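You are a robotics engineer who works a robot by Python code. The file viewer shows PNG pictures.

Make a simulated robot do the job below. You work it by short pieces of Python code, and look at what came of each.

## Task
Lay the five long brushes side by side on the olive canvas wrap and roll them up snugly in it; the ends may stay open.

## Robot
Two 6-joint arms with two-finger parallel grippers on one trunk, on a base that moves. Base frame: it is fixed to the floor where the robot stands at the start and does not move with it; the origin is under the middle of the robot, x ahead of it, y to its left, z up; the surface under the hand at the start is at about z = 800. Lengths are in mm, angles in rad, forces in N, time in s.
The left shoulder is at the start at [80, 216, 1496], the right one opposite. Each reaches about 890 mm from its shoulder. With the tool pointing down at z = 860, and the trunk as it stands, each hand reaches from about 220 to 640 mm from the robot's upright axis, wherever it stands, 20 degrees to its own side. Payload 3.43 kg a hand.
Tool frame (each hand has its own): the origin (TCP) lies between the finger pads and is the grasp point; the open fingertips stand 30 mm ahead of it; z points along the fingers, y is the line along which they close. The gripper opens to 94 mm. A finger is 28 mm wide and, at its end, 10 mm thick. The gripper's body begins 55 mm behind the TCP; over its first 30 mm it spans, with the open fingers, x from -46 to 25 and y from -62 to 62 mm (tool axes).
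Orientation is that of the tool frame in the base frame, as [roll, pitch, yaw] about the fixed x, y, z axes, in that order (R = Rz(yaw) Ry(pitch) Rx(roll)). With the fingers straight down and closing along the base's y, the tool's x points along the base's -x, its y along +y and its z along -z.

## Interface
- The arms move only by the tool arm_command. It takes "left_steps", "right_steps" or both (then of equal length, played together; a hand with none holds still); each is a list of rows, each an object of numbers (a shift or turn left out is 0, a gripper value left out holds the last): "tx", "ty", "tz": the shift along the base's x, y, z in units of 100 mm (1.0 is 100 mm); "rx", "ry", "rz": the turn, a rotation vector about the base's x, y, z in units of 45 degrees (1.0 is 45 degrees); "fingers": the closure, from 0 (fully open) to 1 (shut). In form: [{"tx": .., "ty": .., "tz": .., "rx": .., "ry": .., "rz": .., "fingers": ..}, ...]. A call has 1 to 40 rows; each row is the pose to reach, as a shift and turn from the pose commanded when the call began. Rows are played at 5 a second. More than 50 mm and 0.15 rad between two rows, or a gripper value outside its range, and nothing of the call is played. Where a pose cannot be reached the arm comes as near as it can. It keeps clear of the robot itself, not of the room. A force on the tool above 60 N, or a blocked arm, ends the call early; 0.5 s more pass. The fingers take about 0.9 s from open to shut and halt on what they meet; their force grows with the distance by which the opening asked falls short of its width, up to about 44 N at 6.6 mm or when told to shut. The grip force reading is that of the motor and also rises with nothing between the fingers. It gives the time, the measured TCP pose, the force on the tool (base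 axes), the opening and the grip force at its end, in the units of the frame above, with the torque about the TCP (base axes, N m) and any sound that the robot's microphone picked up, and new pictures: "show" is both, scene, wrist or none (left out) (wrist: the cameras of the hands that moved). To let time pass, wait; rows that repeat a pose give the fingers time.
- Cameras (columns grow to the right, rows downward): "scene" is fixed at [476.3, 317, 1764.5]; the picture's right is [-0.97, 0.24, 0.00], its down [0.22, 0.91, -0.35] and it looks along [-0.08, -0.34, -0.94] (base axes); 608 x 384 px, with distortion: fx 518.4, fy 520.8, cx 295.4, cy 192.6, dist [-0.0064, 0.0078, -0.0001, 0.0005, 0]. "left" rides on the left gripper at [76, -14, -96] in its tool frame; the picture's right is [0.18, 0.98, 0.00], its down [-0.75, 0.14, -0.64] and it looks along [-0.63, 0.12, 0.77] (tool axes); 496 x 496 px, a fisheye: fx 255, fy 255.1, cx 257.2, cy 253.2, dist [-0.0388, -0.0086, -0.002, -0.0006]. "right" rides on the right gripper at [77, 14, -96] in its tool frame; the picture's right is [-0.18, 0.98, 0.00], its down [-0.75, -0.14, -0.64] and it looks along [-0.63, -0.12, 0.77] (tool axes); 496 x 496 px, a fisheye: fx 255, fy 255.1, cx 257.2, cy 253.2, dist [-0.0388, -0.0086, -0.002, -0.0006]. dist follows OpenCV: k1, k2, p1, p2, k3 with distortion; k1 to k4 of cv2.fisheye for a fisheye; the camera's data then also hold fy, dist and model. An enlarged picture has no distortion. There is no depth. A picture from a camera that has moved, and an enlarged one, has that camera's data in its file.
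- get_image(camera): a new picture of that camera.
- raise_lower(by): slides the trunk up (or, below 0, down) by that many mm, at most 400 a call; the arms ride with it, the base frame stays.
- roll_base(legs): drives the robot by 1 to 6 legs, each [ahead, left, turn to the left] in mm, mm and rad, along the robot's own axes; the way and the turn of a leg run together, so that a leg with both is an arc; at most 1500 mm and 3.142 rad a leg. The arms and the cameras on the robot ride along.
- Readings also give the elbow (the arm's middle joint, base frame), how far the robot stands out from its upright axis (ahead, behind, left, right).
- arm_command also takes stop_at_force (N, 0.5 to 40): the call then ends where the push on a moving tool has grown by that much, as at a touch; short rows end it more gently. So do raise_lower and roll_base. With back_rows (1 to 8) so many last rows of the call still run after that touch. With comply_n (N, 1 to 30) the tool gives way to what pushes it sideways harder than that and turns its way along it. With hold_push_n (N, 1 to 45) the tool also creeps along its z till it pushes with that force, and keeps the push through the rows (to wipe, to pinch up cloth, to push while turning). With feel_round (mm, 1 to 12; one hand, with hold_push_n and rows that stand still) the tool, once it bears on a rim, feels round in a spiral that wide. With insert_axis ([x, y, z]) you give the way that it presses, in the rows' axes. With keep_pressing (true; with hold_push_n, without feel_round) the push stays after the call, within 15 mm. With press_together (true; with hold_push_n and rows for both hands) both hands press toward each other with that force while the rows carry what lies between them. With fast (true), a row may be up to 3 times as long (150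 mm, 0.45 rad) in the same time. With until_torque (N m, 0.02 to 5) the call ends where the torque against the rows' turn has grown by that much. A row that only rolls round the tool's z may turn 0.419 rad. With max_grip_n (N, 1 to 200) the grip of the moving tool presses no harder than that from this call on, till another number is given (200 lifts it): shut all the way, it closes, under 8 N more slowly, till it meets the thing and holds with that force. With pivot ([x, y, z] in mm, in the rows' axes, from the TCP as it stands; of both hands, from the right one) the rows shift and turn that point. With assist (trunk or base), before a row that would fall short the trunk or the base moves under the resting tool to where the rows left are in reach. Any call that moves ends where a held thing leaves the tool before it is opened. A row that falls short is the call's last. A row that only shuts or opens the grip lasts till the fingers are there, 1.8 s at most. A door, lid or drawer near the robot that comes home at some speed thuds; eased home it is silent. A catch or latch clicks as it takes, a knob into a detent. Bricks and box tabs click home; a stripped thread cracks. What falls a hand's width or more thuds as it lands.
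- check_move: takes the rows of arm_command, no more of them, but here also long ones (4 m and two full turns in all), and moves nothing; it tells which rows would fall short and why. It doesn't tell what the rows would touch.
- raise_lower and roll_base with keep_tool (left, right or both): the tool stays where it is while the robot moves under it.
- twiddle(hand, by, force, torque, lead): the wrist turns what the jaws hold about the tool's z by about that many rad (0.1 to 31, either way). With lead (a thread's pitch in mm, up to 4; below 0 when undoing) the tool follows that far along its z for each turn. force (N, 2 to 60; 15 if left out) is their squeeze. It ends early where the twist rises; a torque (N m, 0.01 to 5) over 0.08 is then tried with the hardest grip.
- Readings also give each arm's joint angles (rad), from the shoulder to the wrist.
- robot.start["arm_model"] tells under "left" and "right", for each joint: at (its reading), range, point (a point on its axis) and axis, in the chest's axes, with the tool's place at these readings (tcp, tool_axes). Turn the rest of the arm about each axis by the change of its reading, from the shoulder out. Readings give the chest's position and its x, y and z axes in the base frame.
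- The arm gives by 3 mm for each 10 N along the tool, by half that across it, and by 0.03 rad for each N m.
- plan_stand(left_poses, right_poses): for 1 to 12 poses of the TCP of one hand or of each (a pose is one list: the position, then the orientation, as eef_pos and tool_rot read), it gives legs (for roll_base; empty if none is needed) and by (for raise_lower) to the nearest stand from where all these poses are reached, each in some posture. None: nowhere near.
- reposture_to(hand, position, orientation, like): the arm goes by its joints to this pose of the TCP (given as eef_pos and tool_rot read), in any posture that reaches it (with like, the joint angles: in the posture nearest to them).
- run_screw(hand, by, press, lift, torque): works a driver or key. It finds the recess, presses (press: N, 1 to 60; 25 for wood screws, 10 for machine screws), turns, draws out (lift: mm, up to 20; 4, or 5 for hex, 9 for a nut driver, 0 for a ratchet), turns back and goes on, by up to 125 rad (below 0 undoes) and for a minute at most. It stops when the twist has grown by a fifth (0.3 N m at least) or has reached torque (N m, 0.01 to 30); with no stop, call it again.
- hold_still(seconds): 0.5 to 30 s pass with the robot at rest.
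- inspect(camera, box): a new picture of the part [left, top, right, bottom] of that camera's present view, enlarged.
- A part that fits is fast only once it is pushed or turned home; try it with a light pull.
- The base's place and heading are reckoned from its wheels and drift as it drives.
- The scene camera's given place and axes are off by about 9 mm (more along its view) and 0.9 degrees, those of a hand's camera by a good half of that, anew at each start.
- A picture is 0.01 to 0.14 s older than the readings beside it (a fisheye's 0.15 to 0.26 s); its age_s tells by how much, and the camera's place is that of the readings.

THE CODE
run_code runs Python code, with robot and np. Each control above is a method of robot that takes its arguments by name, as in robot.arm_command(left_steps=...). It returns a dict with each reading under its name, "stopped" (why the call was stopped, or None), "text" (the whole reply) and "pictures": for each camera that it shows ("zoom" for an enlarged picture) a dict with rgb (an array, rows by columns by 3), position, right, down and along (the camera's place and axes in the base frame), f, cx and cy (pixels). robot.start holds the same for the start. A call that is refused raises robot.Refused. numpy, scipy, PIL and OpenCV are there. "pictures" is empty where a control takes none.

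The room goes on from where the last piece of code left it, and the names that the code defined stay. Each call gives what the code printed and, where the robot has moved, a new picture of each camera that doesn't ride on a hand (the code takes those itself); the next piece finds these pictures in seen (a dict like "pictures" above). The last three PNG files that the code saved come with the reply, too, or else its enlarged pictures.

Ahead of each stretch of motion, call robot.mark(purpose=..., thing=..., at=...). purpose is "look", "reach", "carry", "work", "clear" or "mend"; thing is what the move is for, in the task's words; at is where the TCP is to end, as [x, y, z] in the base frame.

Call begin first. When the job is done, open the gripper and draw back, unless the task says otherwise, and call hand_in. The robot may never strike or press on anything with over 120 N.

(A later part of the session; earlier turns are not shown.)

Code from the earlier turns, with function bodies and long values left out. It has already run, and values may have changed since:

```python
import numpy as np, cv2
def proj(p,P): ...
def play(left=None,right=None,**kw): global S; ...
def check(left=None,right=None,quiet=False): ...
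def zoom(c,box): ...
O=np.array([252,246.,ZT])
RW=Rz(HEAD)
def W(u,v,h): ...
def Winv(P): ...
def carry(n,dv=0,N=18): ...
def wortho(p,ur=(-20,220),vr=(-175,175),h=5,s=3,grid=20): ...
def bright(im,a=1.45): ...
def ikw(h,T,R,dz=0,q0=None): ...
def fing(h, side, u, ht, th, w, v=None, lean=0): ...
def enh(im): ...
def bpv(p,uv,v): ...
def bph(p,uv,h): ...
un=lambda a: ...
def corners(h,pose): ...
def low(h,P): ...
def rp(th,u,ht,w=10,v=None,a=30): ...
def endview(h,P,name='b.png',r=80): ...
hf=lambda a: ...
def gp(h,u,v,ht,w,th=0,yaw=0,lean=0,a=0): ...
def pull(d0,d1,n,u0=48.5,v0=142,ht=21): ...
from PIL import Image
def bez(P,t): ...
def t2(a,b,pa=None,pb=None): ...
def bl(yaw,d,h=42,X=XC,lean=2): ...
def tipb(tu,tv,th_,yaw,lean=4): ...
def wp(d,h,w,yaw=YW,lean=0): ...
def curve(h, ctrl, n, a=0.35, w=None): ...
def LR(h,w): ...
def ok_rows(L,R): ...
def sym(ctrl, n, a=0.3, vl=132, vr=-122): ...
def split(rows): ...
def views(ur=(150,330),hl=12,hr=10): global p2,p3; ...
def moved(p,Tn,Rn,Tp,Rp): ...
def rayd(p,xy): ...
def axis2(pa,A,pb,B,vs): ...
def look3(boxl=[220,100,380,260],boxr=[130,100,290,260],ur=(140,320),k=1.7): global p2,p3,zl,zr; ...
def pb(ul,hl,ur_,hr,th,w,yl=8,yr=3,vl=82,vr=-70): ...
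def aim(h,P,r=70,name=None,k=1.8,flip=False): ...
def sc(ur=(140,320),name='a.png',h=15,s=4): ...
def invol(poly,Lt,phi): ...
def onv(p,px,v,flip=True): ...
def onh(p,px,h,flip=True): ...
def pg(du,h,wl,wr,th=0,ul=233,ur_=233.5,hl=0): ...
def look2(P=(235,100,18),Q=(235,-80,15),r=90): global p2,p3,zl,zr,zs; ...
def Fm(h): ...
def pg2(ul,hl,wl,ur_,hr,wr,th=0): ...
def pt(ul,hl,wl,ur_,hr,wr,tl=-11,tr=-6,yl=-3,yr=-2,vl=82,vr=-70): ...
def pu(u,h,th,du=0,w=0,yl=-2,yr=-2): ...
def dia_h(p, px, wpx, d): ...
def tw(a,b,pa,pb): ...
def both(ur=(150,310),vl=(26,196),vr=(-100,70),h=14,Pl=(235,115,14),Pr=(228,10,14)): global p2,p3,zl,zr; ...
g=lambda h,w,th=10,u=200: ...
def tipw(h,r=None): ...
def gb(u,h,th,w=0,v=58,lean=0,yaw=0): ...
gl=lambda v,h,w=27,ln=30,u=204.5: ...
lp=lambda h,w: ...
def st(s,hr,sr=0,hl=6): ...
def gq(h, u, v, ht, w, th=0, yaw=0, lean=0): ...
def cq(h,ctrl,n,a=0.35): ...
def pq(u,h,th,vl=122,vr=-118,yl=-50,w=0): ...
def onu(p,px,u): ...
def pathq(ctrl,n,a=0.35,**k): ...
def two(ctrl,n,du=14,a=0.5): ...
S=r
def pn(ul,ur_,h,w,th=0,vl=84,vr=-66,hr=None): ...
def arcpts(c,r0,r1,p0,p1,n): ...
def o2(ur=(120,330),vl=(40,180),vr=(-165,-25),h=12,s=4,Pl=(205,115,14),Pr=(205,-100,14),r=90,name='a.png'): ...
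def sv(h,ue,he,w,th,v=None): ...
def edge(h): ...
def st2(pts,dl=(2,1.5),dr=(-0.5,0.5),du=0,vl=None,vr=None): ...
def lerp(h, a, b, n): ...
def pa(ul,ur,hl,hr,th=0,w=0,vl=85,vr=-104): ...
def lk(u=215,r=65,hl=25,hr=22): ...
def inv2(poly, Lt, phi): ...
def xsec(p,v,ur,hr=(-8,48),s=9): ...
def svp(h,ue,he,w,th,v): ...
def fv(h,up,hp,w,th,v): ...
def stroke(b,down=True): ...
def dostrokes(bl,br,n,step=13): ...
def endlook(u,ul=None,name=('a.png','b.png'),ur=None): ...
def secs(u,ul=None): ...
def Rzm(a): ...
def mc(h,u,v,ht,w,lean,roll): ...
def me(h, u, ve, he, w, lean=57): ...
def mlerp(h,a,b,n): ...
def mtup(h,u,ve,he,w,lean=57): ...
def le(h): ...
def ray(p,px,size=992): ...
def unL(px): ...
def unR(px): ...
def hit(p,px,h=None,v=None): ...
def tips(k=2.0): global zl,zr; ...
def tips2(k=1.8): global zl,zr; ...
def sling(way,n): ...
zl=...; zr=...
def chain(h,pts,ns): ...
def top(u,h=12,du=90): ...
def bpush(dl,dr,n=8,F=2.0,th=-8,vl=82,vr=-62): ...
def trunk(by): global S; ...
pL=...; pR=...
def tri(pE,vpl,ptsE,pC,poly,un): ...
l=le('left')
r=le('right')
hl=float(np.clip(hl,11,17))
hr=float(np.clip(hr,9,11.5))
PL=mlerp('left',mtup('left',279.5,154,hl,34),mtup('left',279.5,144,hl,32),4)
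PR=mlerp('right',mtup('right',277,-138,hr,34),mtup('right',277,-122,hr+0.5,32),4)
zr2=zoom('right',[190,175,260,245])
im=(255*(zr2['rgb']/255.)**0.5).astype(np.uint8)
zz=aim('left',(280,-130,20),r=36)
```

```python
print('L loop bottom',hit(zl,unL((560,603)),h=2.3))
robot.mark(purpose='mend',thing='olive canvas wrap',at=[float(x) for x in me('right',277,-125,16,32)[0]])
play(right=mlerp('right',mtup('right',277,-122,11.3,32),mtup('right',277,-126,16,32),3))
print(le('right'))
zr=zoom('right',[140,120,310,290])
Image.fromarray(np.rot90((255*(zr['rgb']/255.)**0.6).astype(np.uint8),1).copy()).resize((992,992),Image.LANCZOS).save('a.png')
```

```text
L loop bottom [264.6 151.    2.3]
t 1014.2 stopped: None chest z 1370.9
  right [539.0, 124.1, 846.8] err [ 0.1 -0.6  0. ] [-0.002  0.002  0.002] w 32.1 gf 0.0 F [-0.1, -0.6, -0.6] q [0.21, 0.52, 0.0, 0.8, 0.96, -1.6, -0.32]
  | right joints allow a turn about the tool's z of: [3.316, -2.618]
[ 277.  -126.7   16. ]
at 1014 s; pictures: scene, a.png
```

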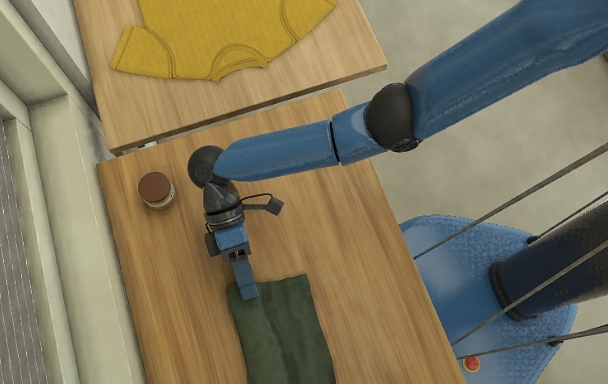

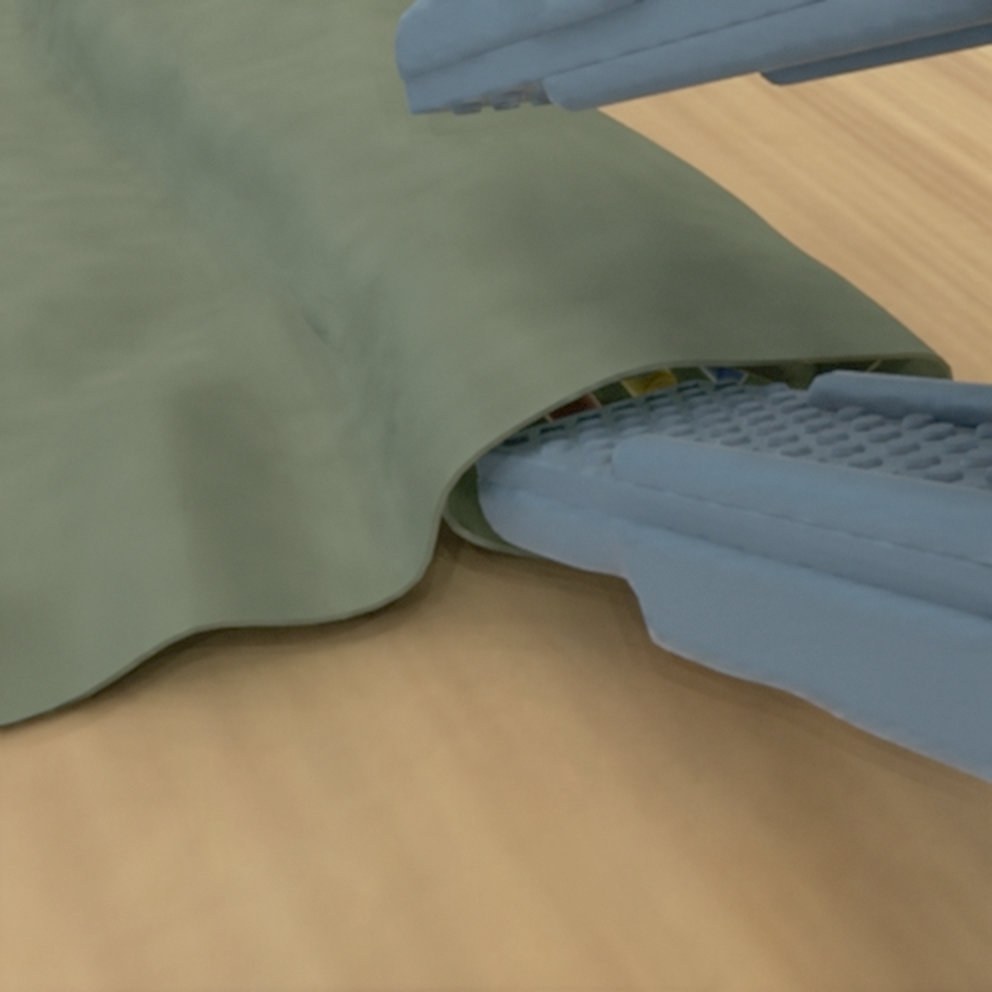

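```python
print('R bottom',[hit(zr,unR(p),h=-0.5) for p in [(470,543),(520,555)]],'tails',[hit(zr,unR(p),h=4) for p in [(575,408),(650,383),(728,376)]])
robot.mark(purpose='reach',thing='olive canvas wrap',at=[float(x) for x in me('right',277,-118,20,16)[0]])
PL=mlerp('left',mtup('left',279.5,144,12.7,32),mtup('left',279,141,16,26),3)+mlerp('left',mtup('left',279,141,16,26),mtup('left',279,138.5,20,16),3)
PR=mlerp('right',mtup('right',277,-126,16,32),mtup('right',277,-119,15.5,26),3)+mlerp('right',mtup('right',277,-119,15.5,26),mtup('right',277,-116.5,20,16),3)
play(left=PL,right=PR)
print(le('left'),le('right'))
def tipsg(g=0.65):
    global zl,zr
    zl=zoom('left',[215,140,355,280]); zr=zoom('right',[160,130,300,270])
    f=lambda z:(255*(z['rgb']/255.)**g).astype(np.uint8)
    Image.fromarray(np.rot90(f(zl),-1).copy()).resize((992,992),Image.LANCZOS).save('a.png')
    Image.fromarray(np.rot90(f(zr),1).copy()).resize((992,992),Image.LANCZOS).save('b.png')
tipsg()
```

```text
R bottom [array([ 264.3, -125.9,   -0.5]), array([ 268.2, -129.9,   -0.5])] tails [array([ 283.2, -114.9,    4. ]), array([ 294.5, -114.4,    4. ]), array([ 305.1, -117.2,    4. ])]
t 1016.9 stopped: None chest z 1370.9
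  left [518.1, 425.6, 847.0] err [-0.2 -0.2  3. ] [0.006 0.007 0.002] w 15.8 gf 0.0 F [0.4, 0.0, 0.0] q [0.21, 0.53, 0.0, 0.78, 0.96, -1.6, -0.33]
  right [539.6, 129.4, 843.2] err [ 1.1 -0.5 -0.8] [0.008 0.003 0.001] w 15.9 gf 0.0 F [0.7, 0.0, 0.2] q [0.2, 0.52, 0.0, 0.78, 0.97, -1.59, -0.33]
  | left joints allow a turn about the tool's z of: [2.618, -3.316]
  | right joints allow a turn about the tool's z of: [3.316, -2.618]
[278.7 138.4  22.9] [ 278.  -116.8   19.4]
at 1017 s; pictures: scene, a.png, b.png
```

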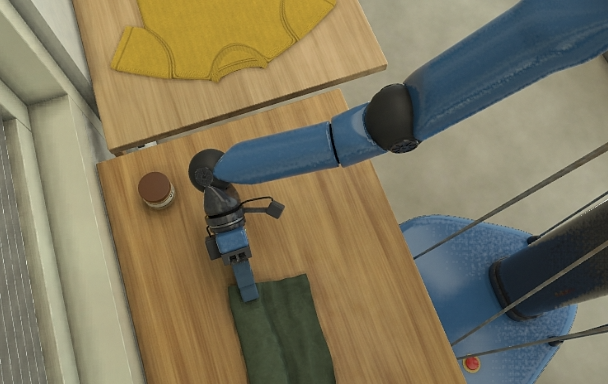

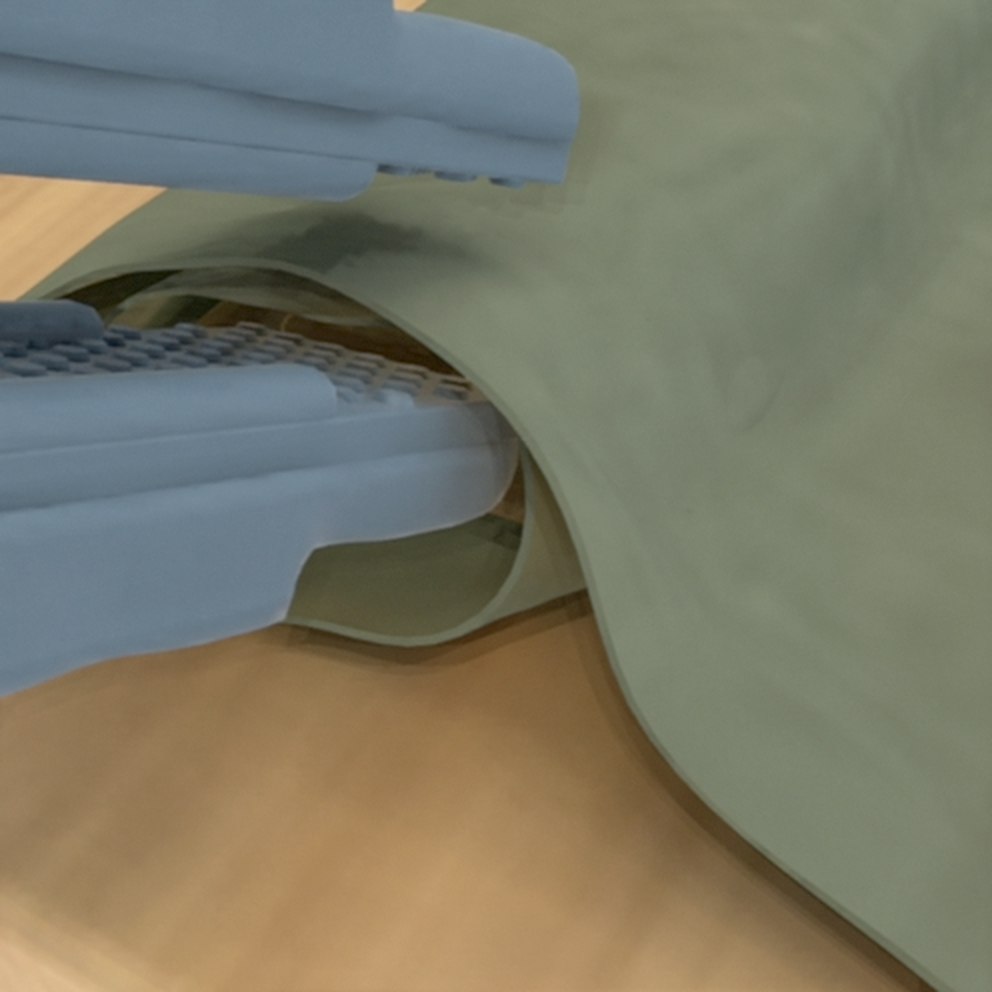

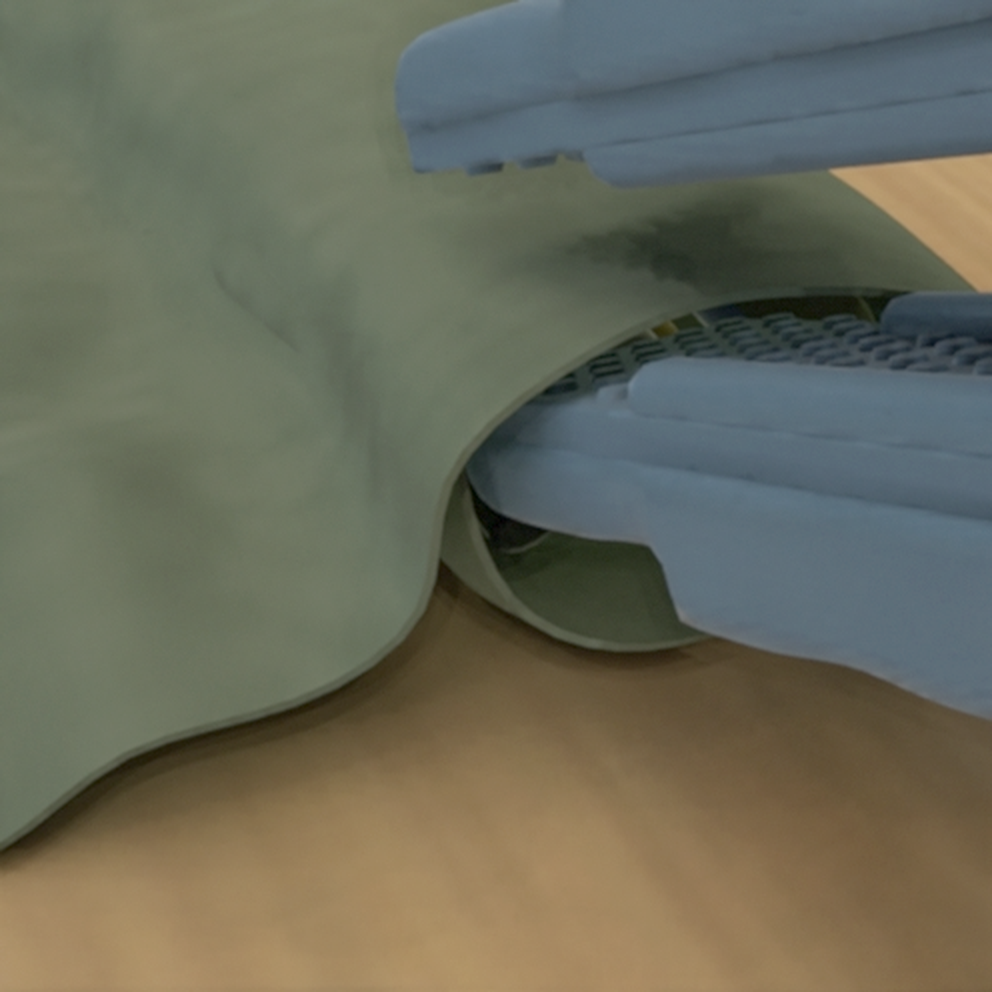

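```python
robot.mark(purpose='work',thing='olive canvas wrap',at=[float(x) for x in me('left',279,138.5,40,0)[0]])
PL=mlerp('left',mtup('left',279,138.5,20,16),mtup('left',279,138,24,0),4)
PR=mlerp('right',mtup('right',277,-116.5,20,16),mtup('right',277,-116,26,0),4)
PL+=[PL[-1]]*2+[me('left',279,138,h,0) for h in (27,32,37,41)]
PR+=[PR[-1]]*2+[me('right',277,-116,h,0) for h in (29,34,39,43)]
if check(left=PL,right=PR,quiet=True):
    play(left=PL,right=PR)
print(le('left'),le('right'))
tipsg()
```

```text
t 1019.4 stopped: None chest z 1370.9
  left [518.0, 429.3, 860.5] err [ 0.  -0.3  2.2] [ 0.004  0.007 -0.   ] w 2.1 gf 30.2 F [-1.1, 0.0, -0.1] q [0.22, 0.52, 0.0, 0.85, 0.96, -1.64, -0.29]
  right [538.7, 126.2, 858.1] err [-0.1  0.2 -2.2] [ 0.006  0.003 -0.   ] w 7.2 gf 15.5 F [-0.7, 0.6, -0.1] q [0.2, 0.49, 0.0, 0.88, 0.97, -1.63, -0.28]
  | left joints allow a turn about the tool's z of: [2.618, -3.142]
  | right joints allow a turn about the tool's z of: [3.142, -2.618]
[278.9 138.3  42.2] [ 276.9 -117.6   37.9]
at 1020 s; pictures: scene, a.png, b.png
```

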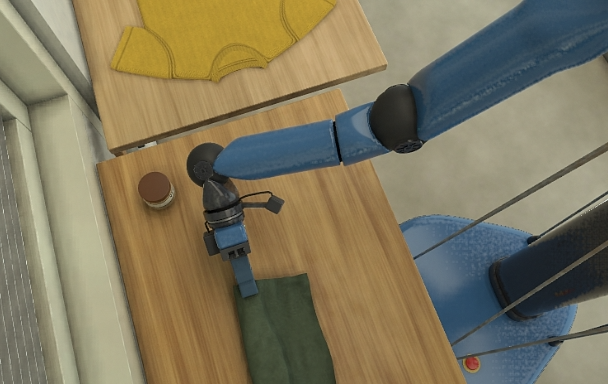

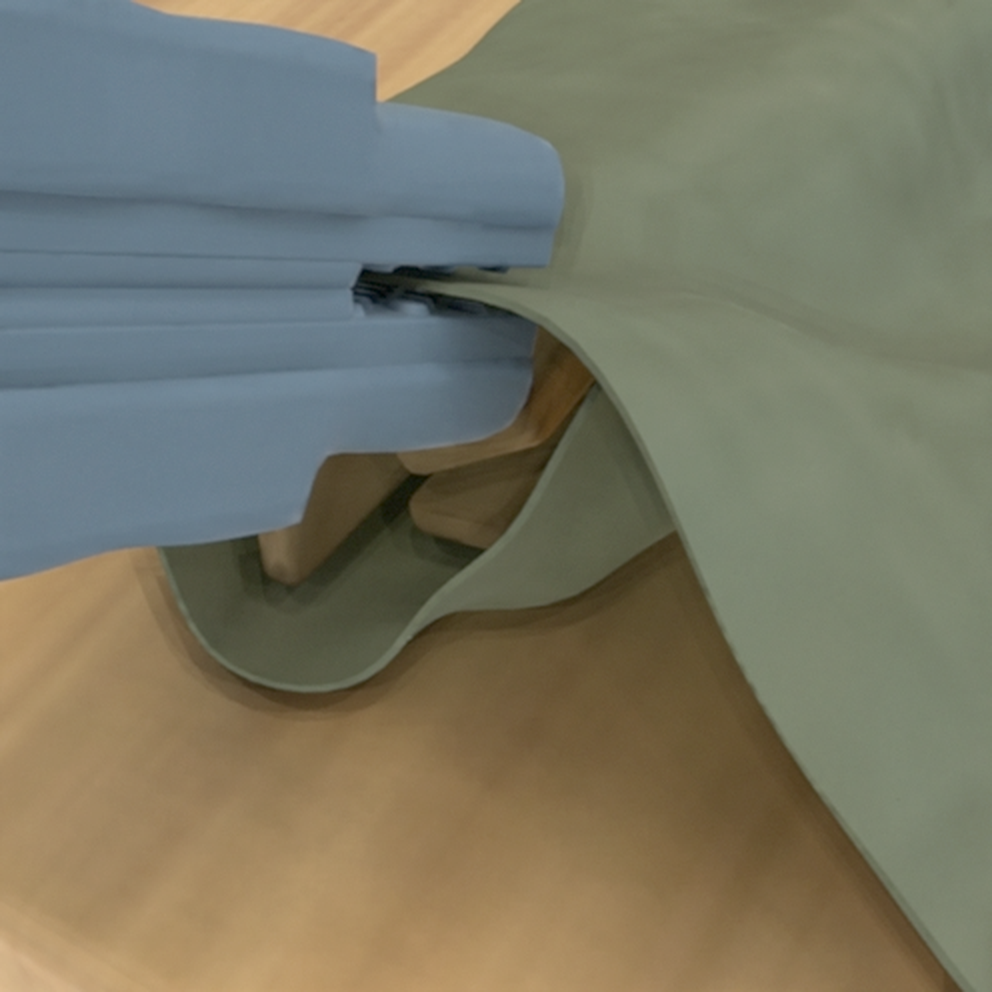

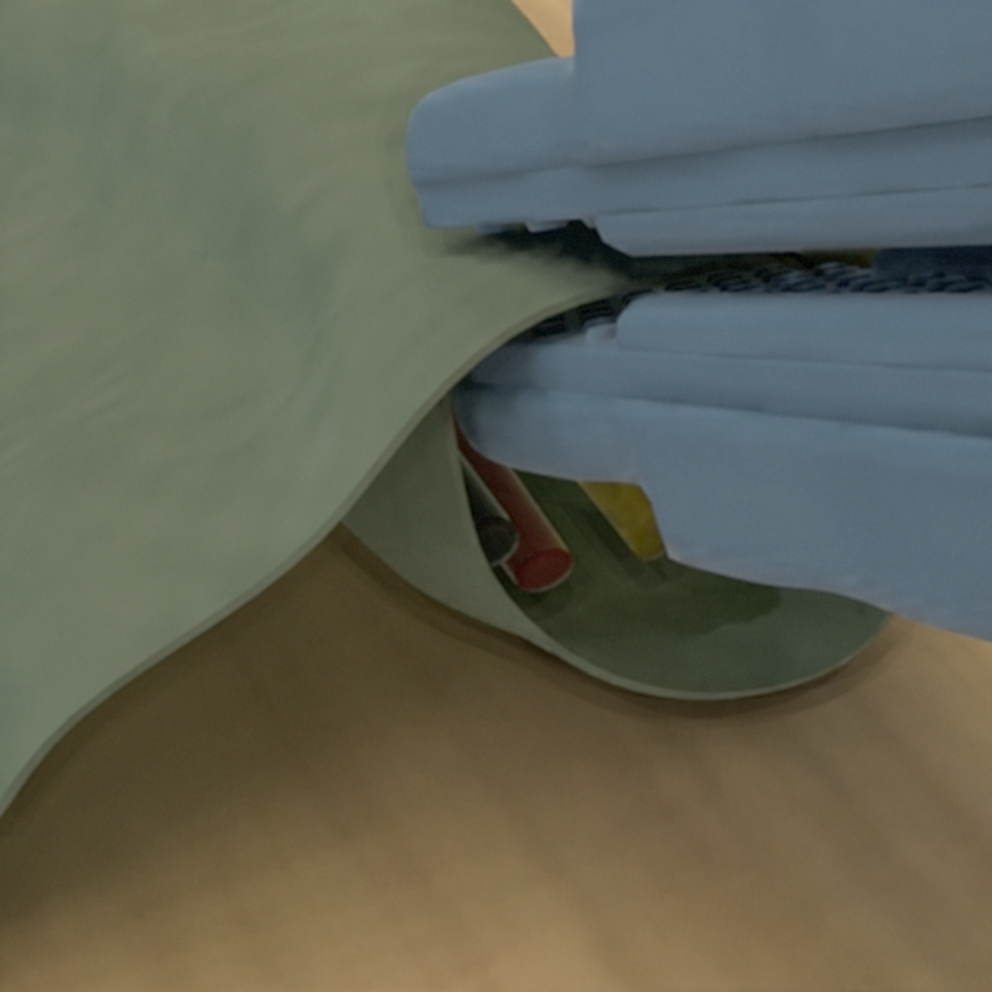

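```python
zr2=zoom('right',[222,180,272,230])
im=(255*(zr2['rgb']/255.)**0.4).astype(np.uint8)
Image.fromarray(np.rot90(im,1).copy()).resize((992,992),Image.LANCZOS).save('a.png')
zz=aim('left',(280,-120,35),r=30)
Image.fromarray(np.rot90(bright(zz['rgb'],1.3),-1).copy()).resize((992,992),Image.LANCZOS).save('b.png')
z=zoom('scene',[205,255,305,325]); Image.fromarray(bright(wortho(z,ur=(230,330),vr=(-160,-60),h=38,s=8))).save('c.png')
r=robot.get_image(camera='right'); print({k:v for k,v in r.items() if k!='pictures' and k!='text'})
```

```text
{'stopped': None, 'taken': ''}
at 1020 s; pictures: a.png, b.png, c.png
```

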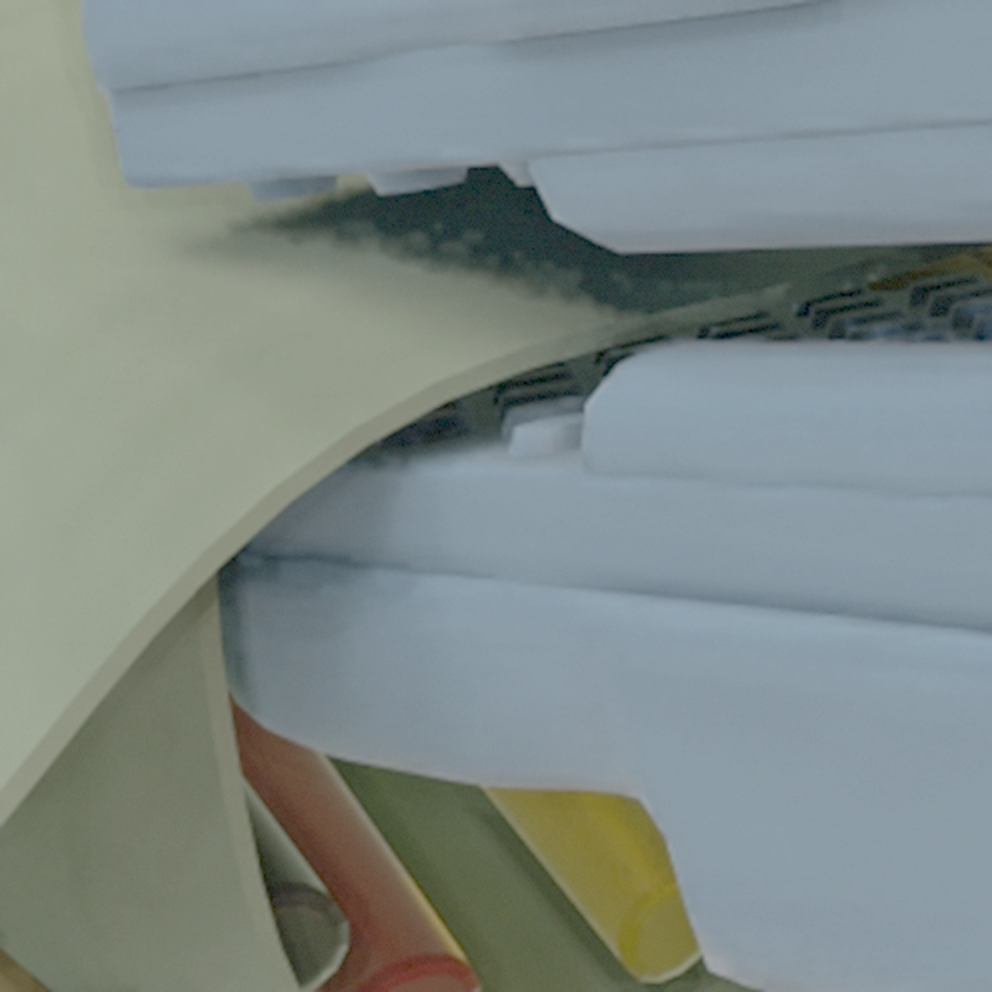

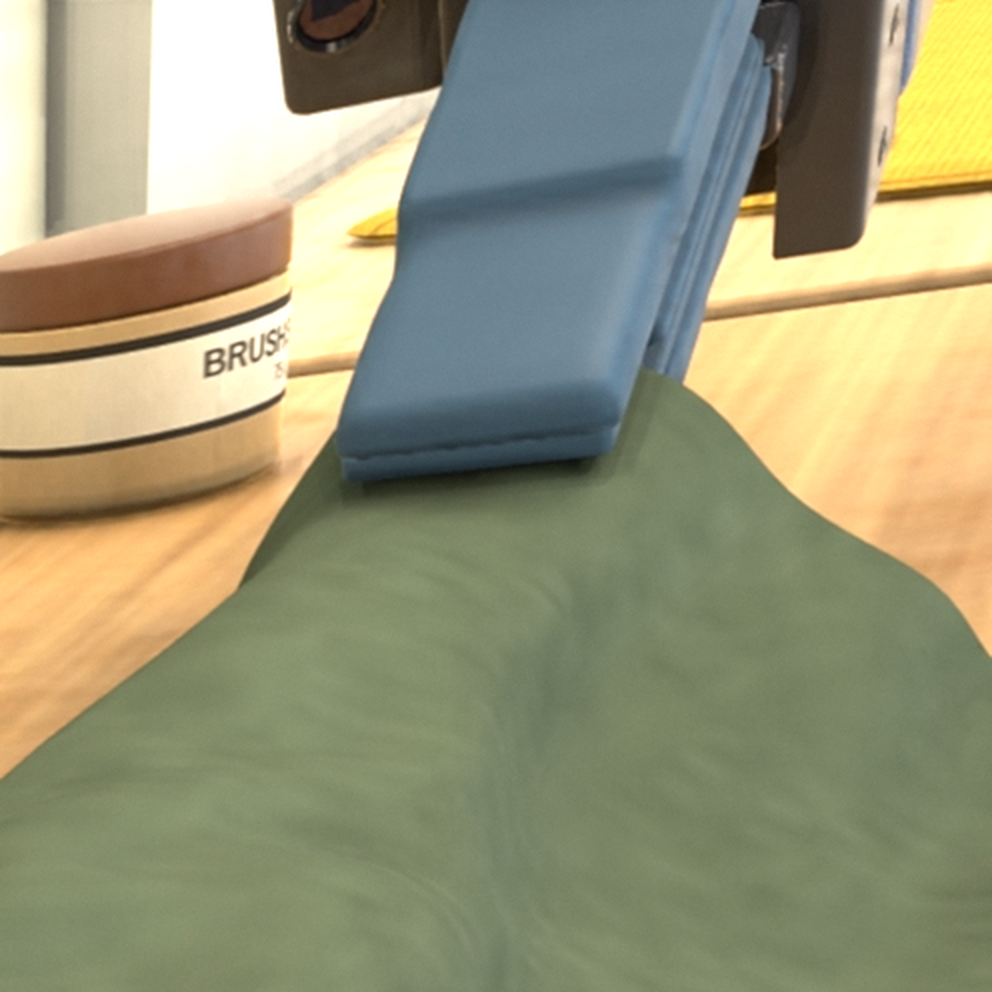

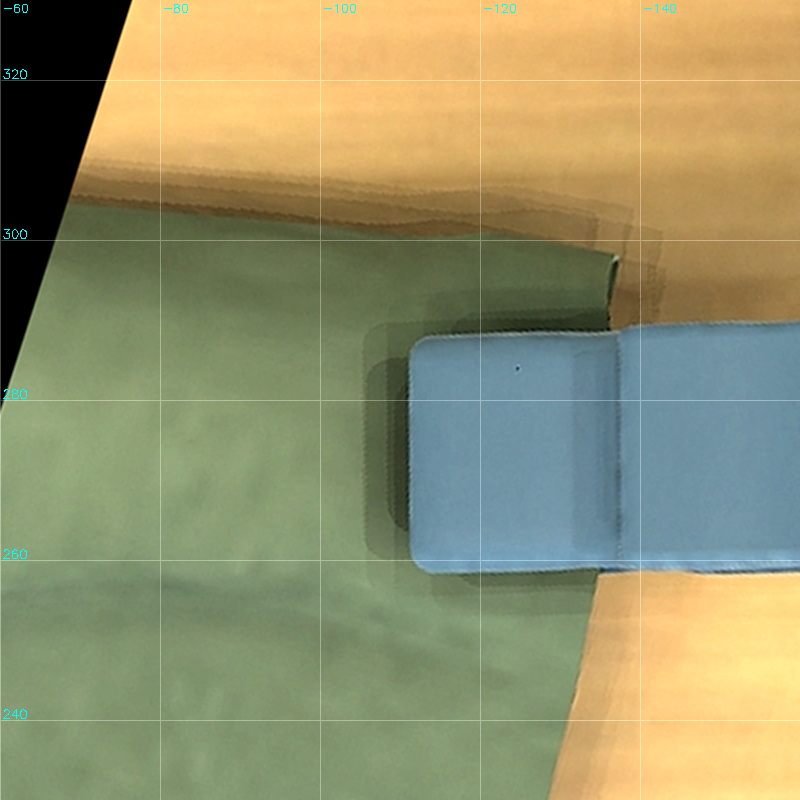

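```python
robot.mark(purpose='mend',thing='olive canvas wrap',at=[float(x) for x in me('right',277,-123,22,14)[0]])
PL=[me('left',279,138,h,0) for h in (36,30,27,27,27,27,27)]
PR=[me('right',277,-116,38,0),me('right',277,-116,31,0),me('right',277,-116,26,0),me('right',277,-117,22,14),me('right',277,-117,22,14),me('right',277,-120,22,14),me('right',277,-123,22,14)]
play(left=PL,right=PR)
print(le('left'),le('right'))
zr=zoom('right',[180,150,280,250])
Image.fromarray(np.rot90((255*(zr['rgb']/255.)**0.5).astype(np.uint8),1).copy()).resize((992,992),Image.LANCZOS).save('a.png')
z=zoom('scene',[205,255,305,325]); Image.fromarray(bright(wortho(z,ur=(230,330),vr=(-160,-60),h=25,s=8))).save('b.png')
```

```text
t 1021.5 stopped: None chest z 1370.9
  left [518.3, 429.1, 846.3] err [ 0.3 -0.5  2. ] [ 0.004  0.007 -0.   ] w 2.1 gf 30.9 F [-1.2, -0.8, 0.5] q [0.22, 0.54, 0.0, 0.76, 0.96, -1.61, -0.34]
  right [538.4, 122.1, 846.3] err [-0.6 -0.7  1.1] [ 0.002 -0.001  0.002] w 14.2 gf 0.0 F [-0.5, 0.1, 0.1] q [0.21, 0.52, 0.0, 0.79, 0.96, -1.6, -0.33]
  | left joints allow a turn about the tool's z of: [2.618, -3.316]
  | right joints allow a turn about the tool's z of: [3.316, -2.618]
[279.1 138.1  28. ] [ 276.3 -123.7   23. ]
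at 1022 s; pictures: scene, a.png, b.png
```

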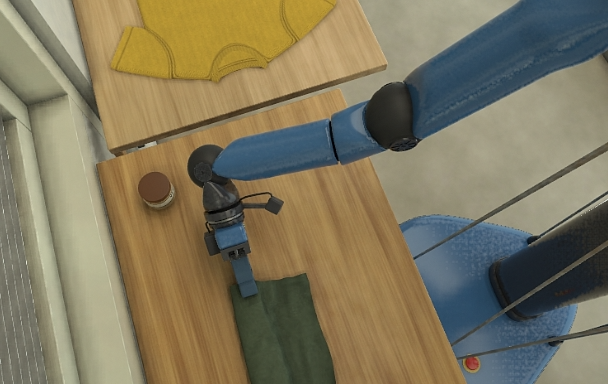

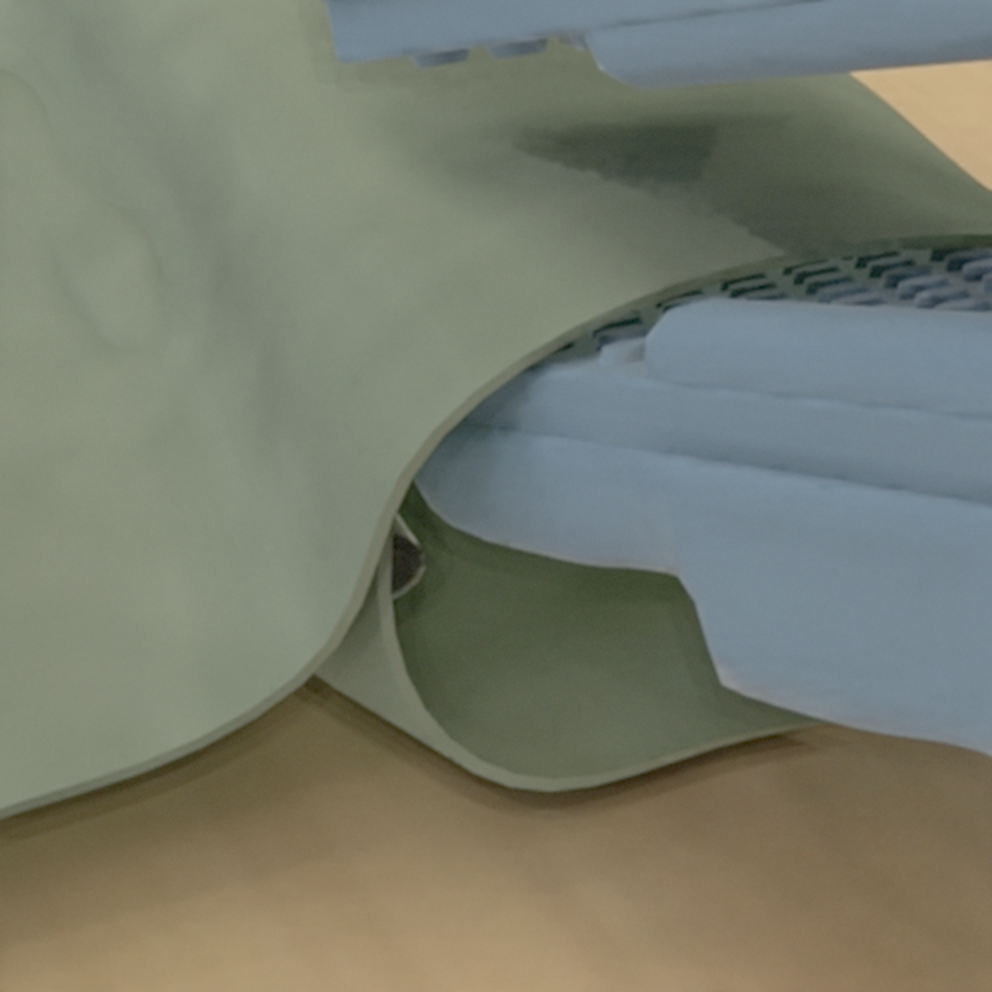

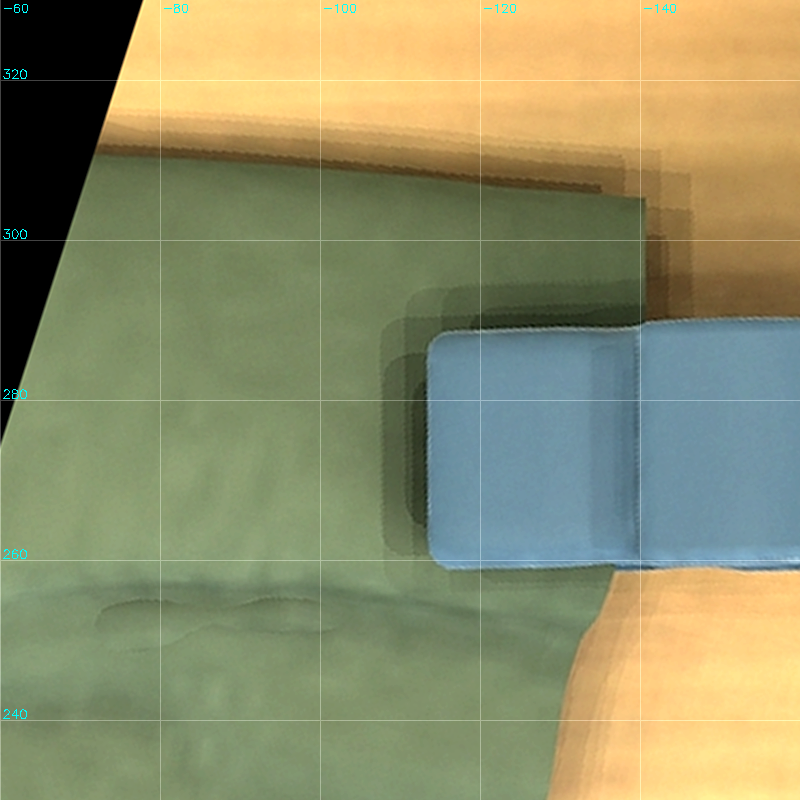

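```python
robot.mark(purpose='work',thing='olive canvas wrap',at=[float(x) for x in me('right',277,-122,40,0)[0]])
PR=mlerp('right',mtup('right',277,-123,22,14),mtup('right',277,-122,26,0),3)
PR+=[PR[-1]]*2
play(right=PR)
print(le('right'))
if S['right_grip_width']<3.8:
    play(left=[me('left',279,138,h,0) for h in (30,35,40,44)],right=[me('right',277,-122,h,0) for h in (29,34,39,43)])
    print(le('left'),le('right'))
tipsg()
```

```text
t 1022.6 stopped: None chest z 1370.9
  right [540.0, 120.8, 843.9] err [0.7 0.8 0.6] [ 0.002 -0.001  0.002] w 1.8 gf 44.0 F [-0.6, 0.3, -0.3] q [0.22, 0.53, 0.0, 0.76, 0.96, -1.59, -0.35]
  | right joints allow a turn about the tool's z of: [3.316, -2.618]
[ 277.8 -121.7   25.8]
t 1023.9 stopped: None chest z 1370.9
  left [518.9, 428.5, 863.2] err [ 0.9 -1.1  1.9] [ 0.004  0.007 -0.   ] w 2.1 gf 30.8 F [1.4, -0.3, -0.6] q [0.22, 0.51, 0.0, 0.86, 0.96, -1.65, -0.28]
  right [539.1, 119.4, 861.3] err [-0.2 -0.6  1. ] [0.002 0.001 0.002] w 1.8 gf 43.7 F [0.0, 0.4, -0.9] q [0.22, 0.5, 0.0, 0.88, 0.96, -1.64, -0.28]
  | left joints allow a turn about the tool's z of: [2.618, -3.142]
  | right joints allow a turn about the tool's z of: [3.142, -2.618]
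[279.7 137.5  44.9] [ 276.7 -123.1   43.2]
at 1024 s; pictures: scene, a.png, b.png
```

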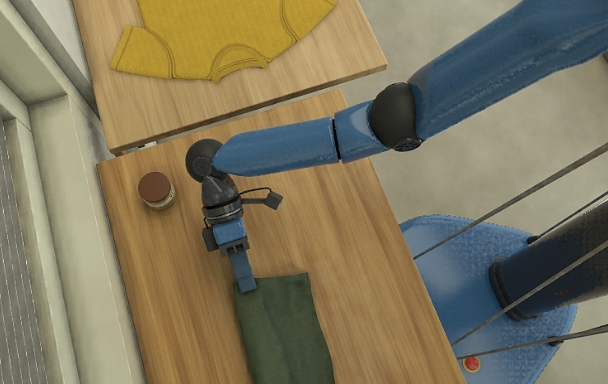

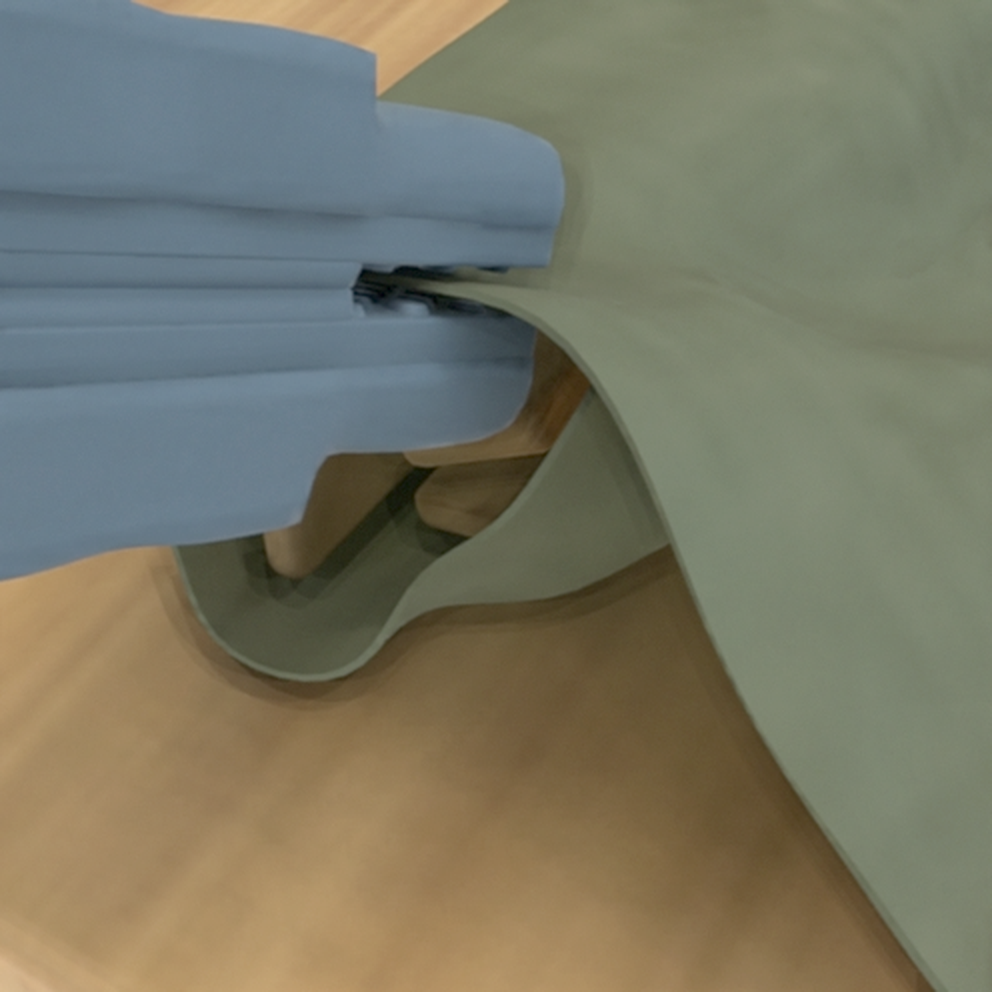

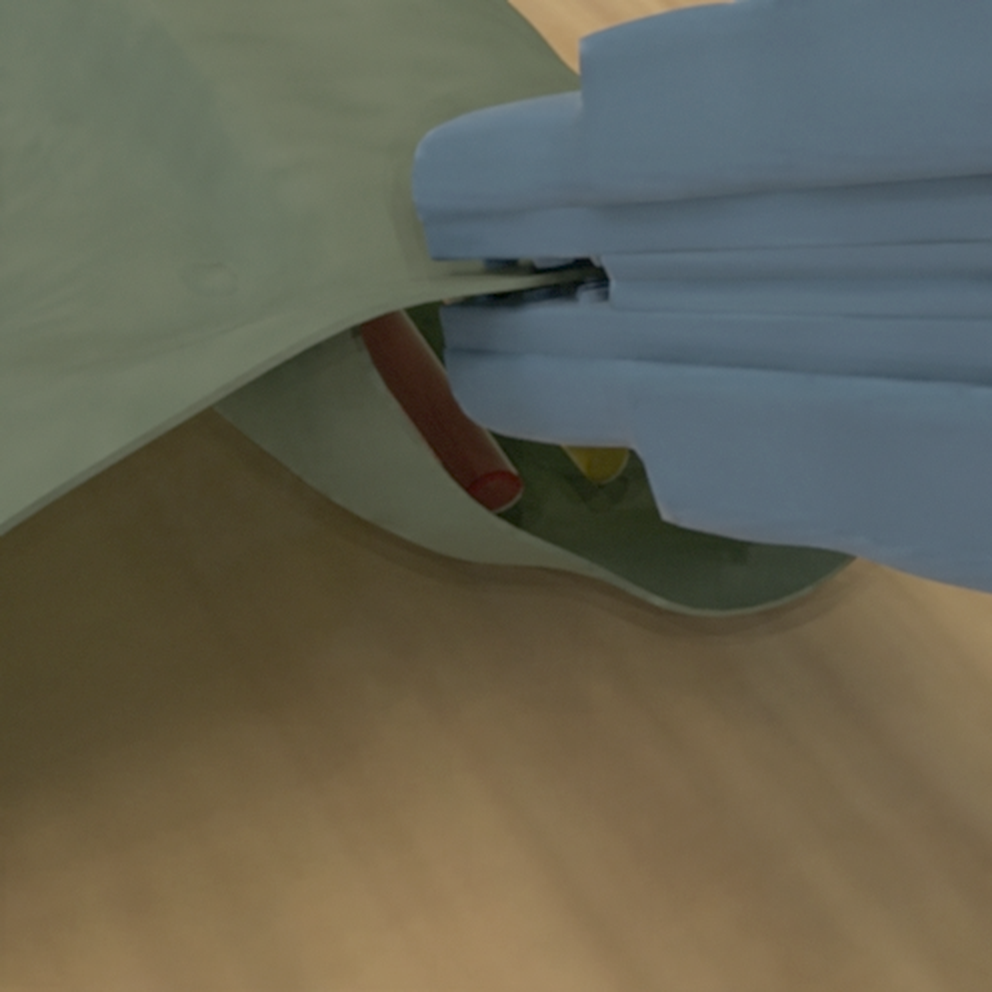

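```python
robot.mark(purpose='work',thing='olive canvas wrap',at=[float(x) for x in me('left',279,138,72,0)[0]])
ds=[3,8,14,20,25,28]
play(left=[me('left',279,138,44+d,0) for d in ds],right=[me('right',277,-122,43+d,0) for d in ds])
print(le('left'),le('right'))
tips2(1.6)
z=zoom('scene',[170,230,390,384])
Image.fromarray(bright(wortho(z,ur=(160,340),vr=(-160,100),h=35,s=4))).save('c.png')
```

```text
t 1025.8 stopped: None chest z 1370.9
  left [518.7, 428.8, 890.9] err [ 0.7 -0.8  1.6] [0.004 0.007 0.002] w 2.1 gf 30.6 F [-0.3, -0.1, -0.6] q [0.22, 0.48, 0.0, 1.01, 0.97, -1.71, -0.19]
  right [537.8, 120.4, 887.2] err [-1.5  0.4 -1.1] [ 0.002 -0.001  0.002] w 1.8 gf 43.8 F [0.1, 1.0, -0.5] q [0.22, 0.47, 0.0, 1.02, 0.97, -1.7, -0.19]
  | left joints allow a turn about the tool's z of: [2.793, -3.142]
  | right joints allow a turn about the tool's z of: [3.142, -2.793]
[279.6 137.8  72.6] [ 275.6 -122.    69.1]
at 1027 s; pictures: scene, a.png, b.png, c.png
```

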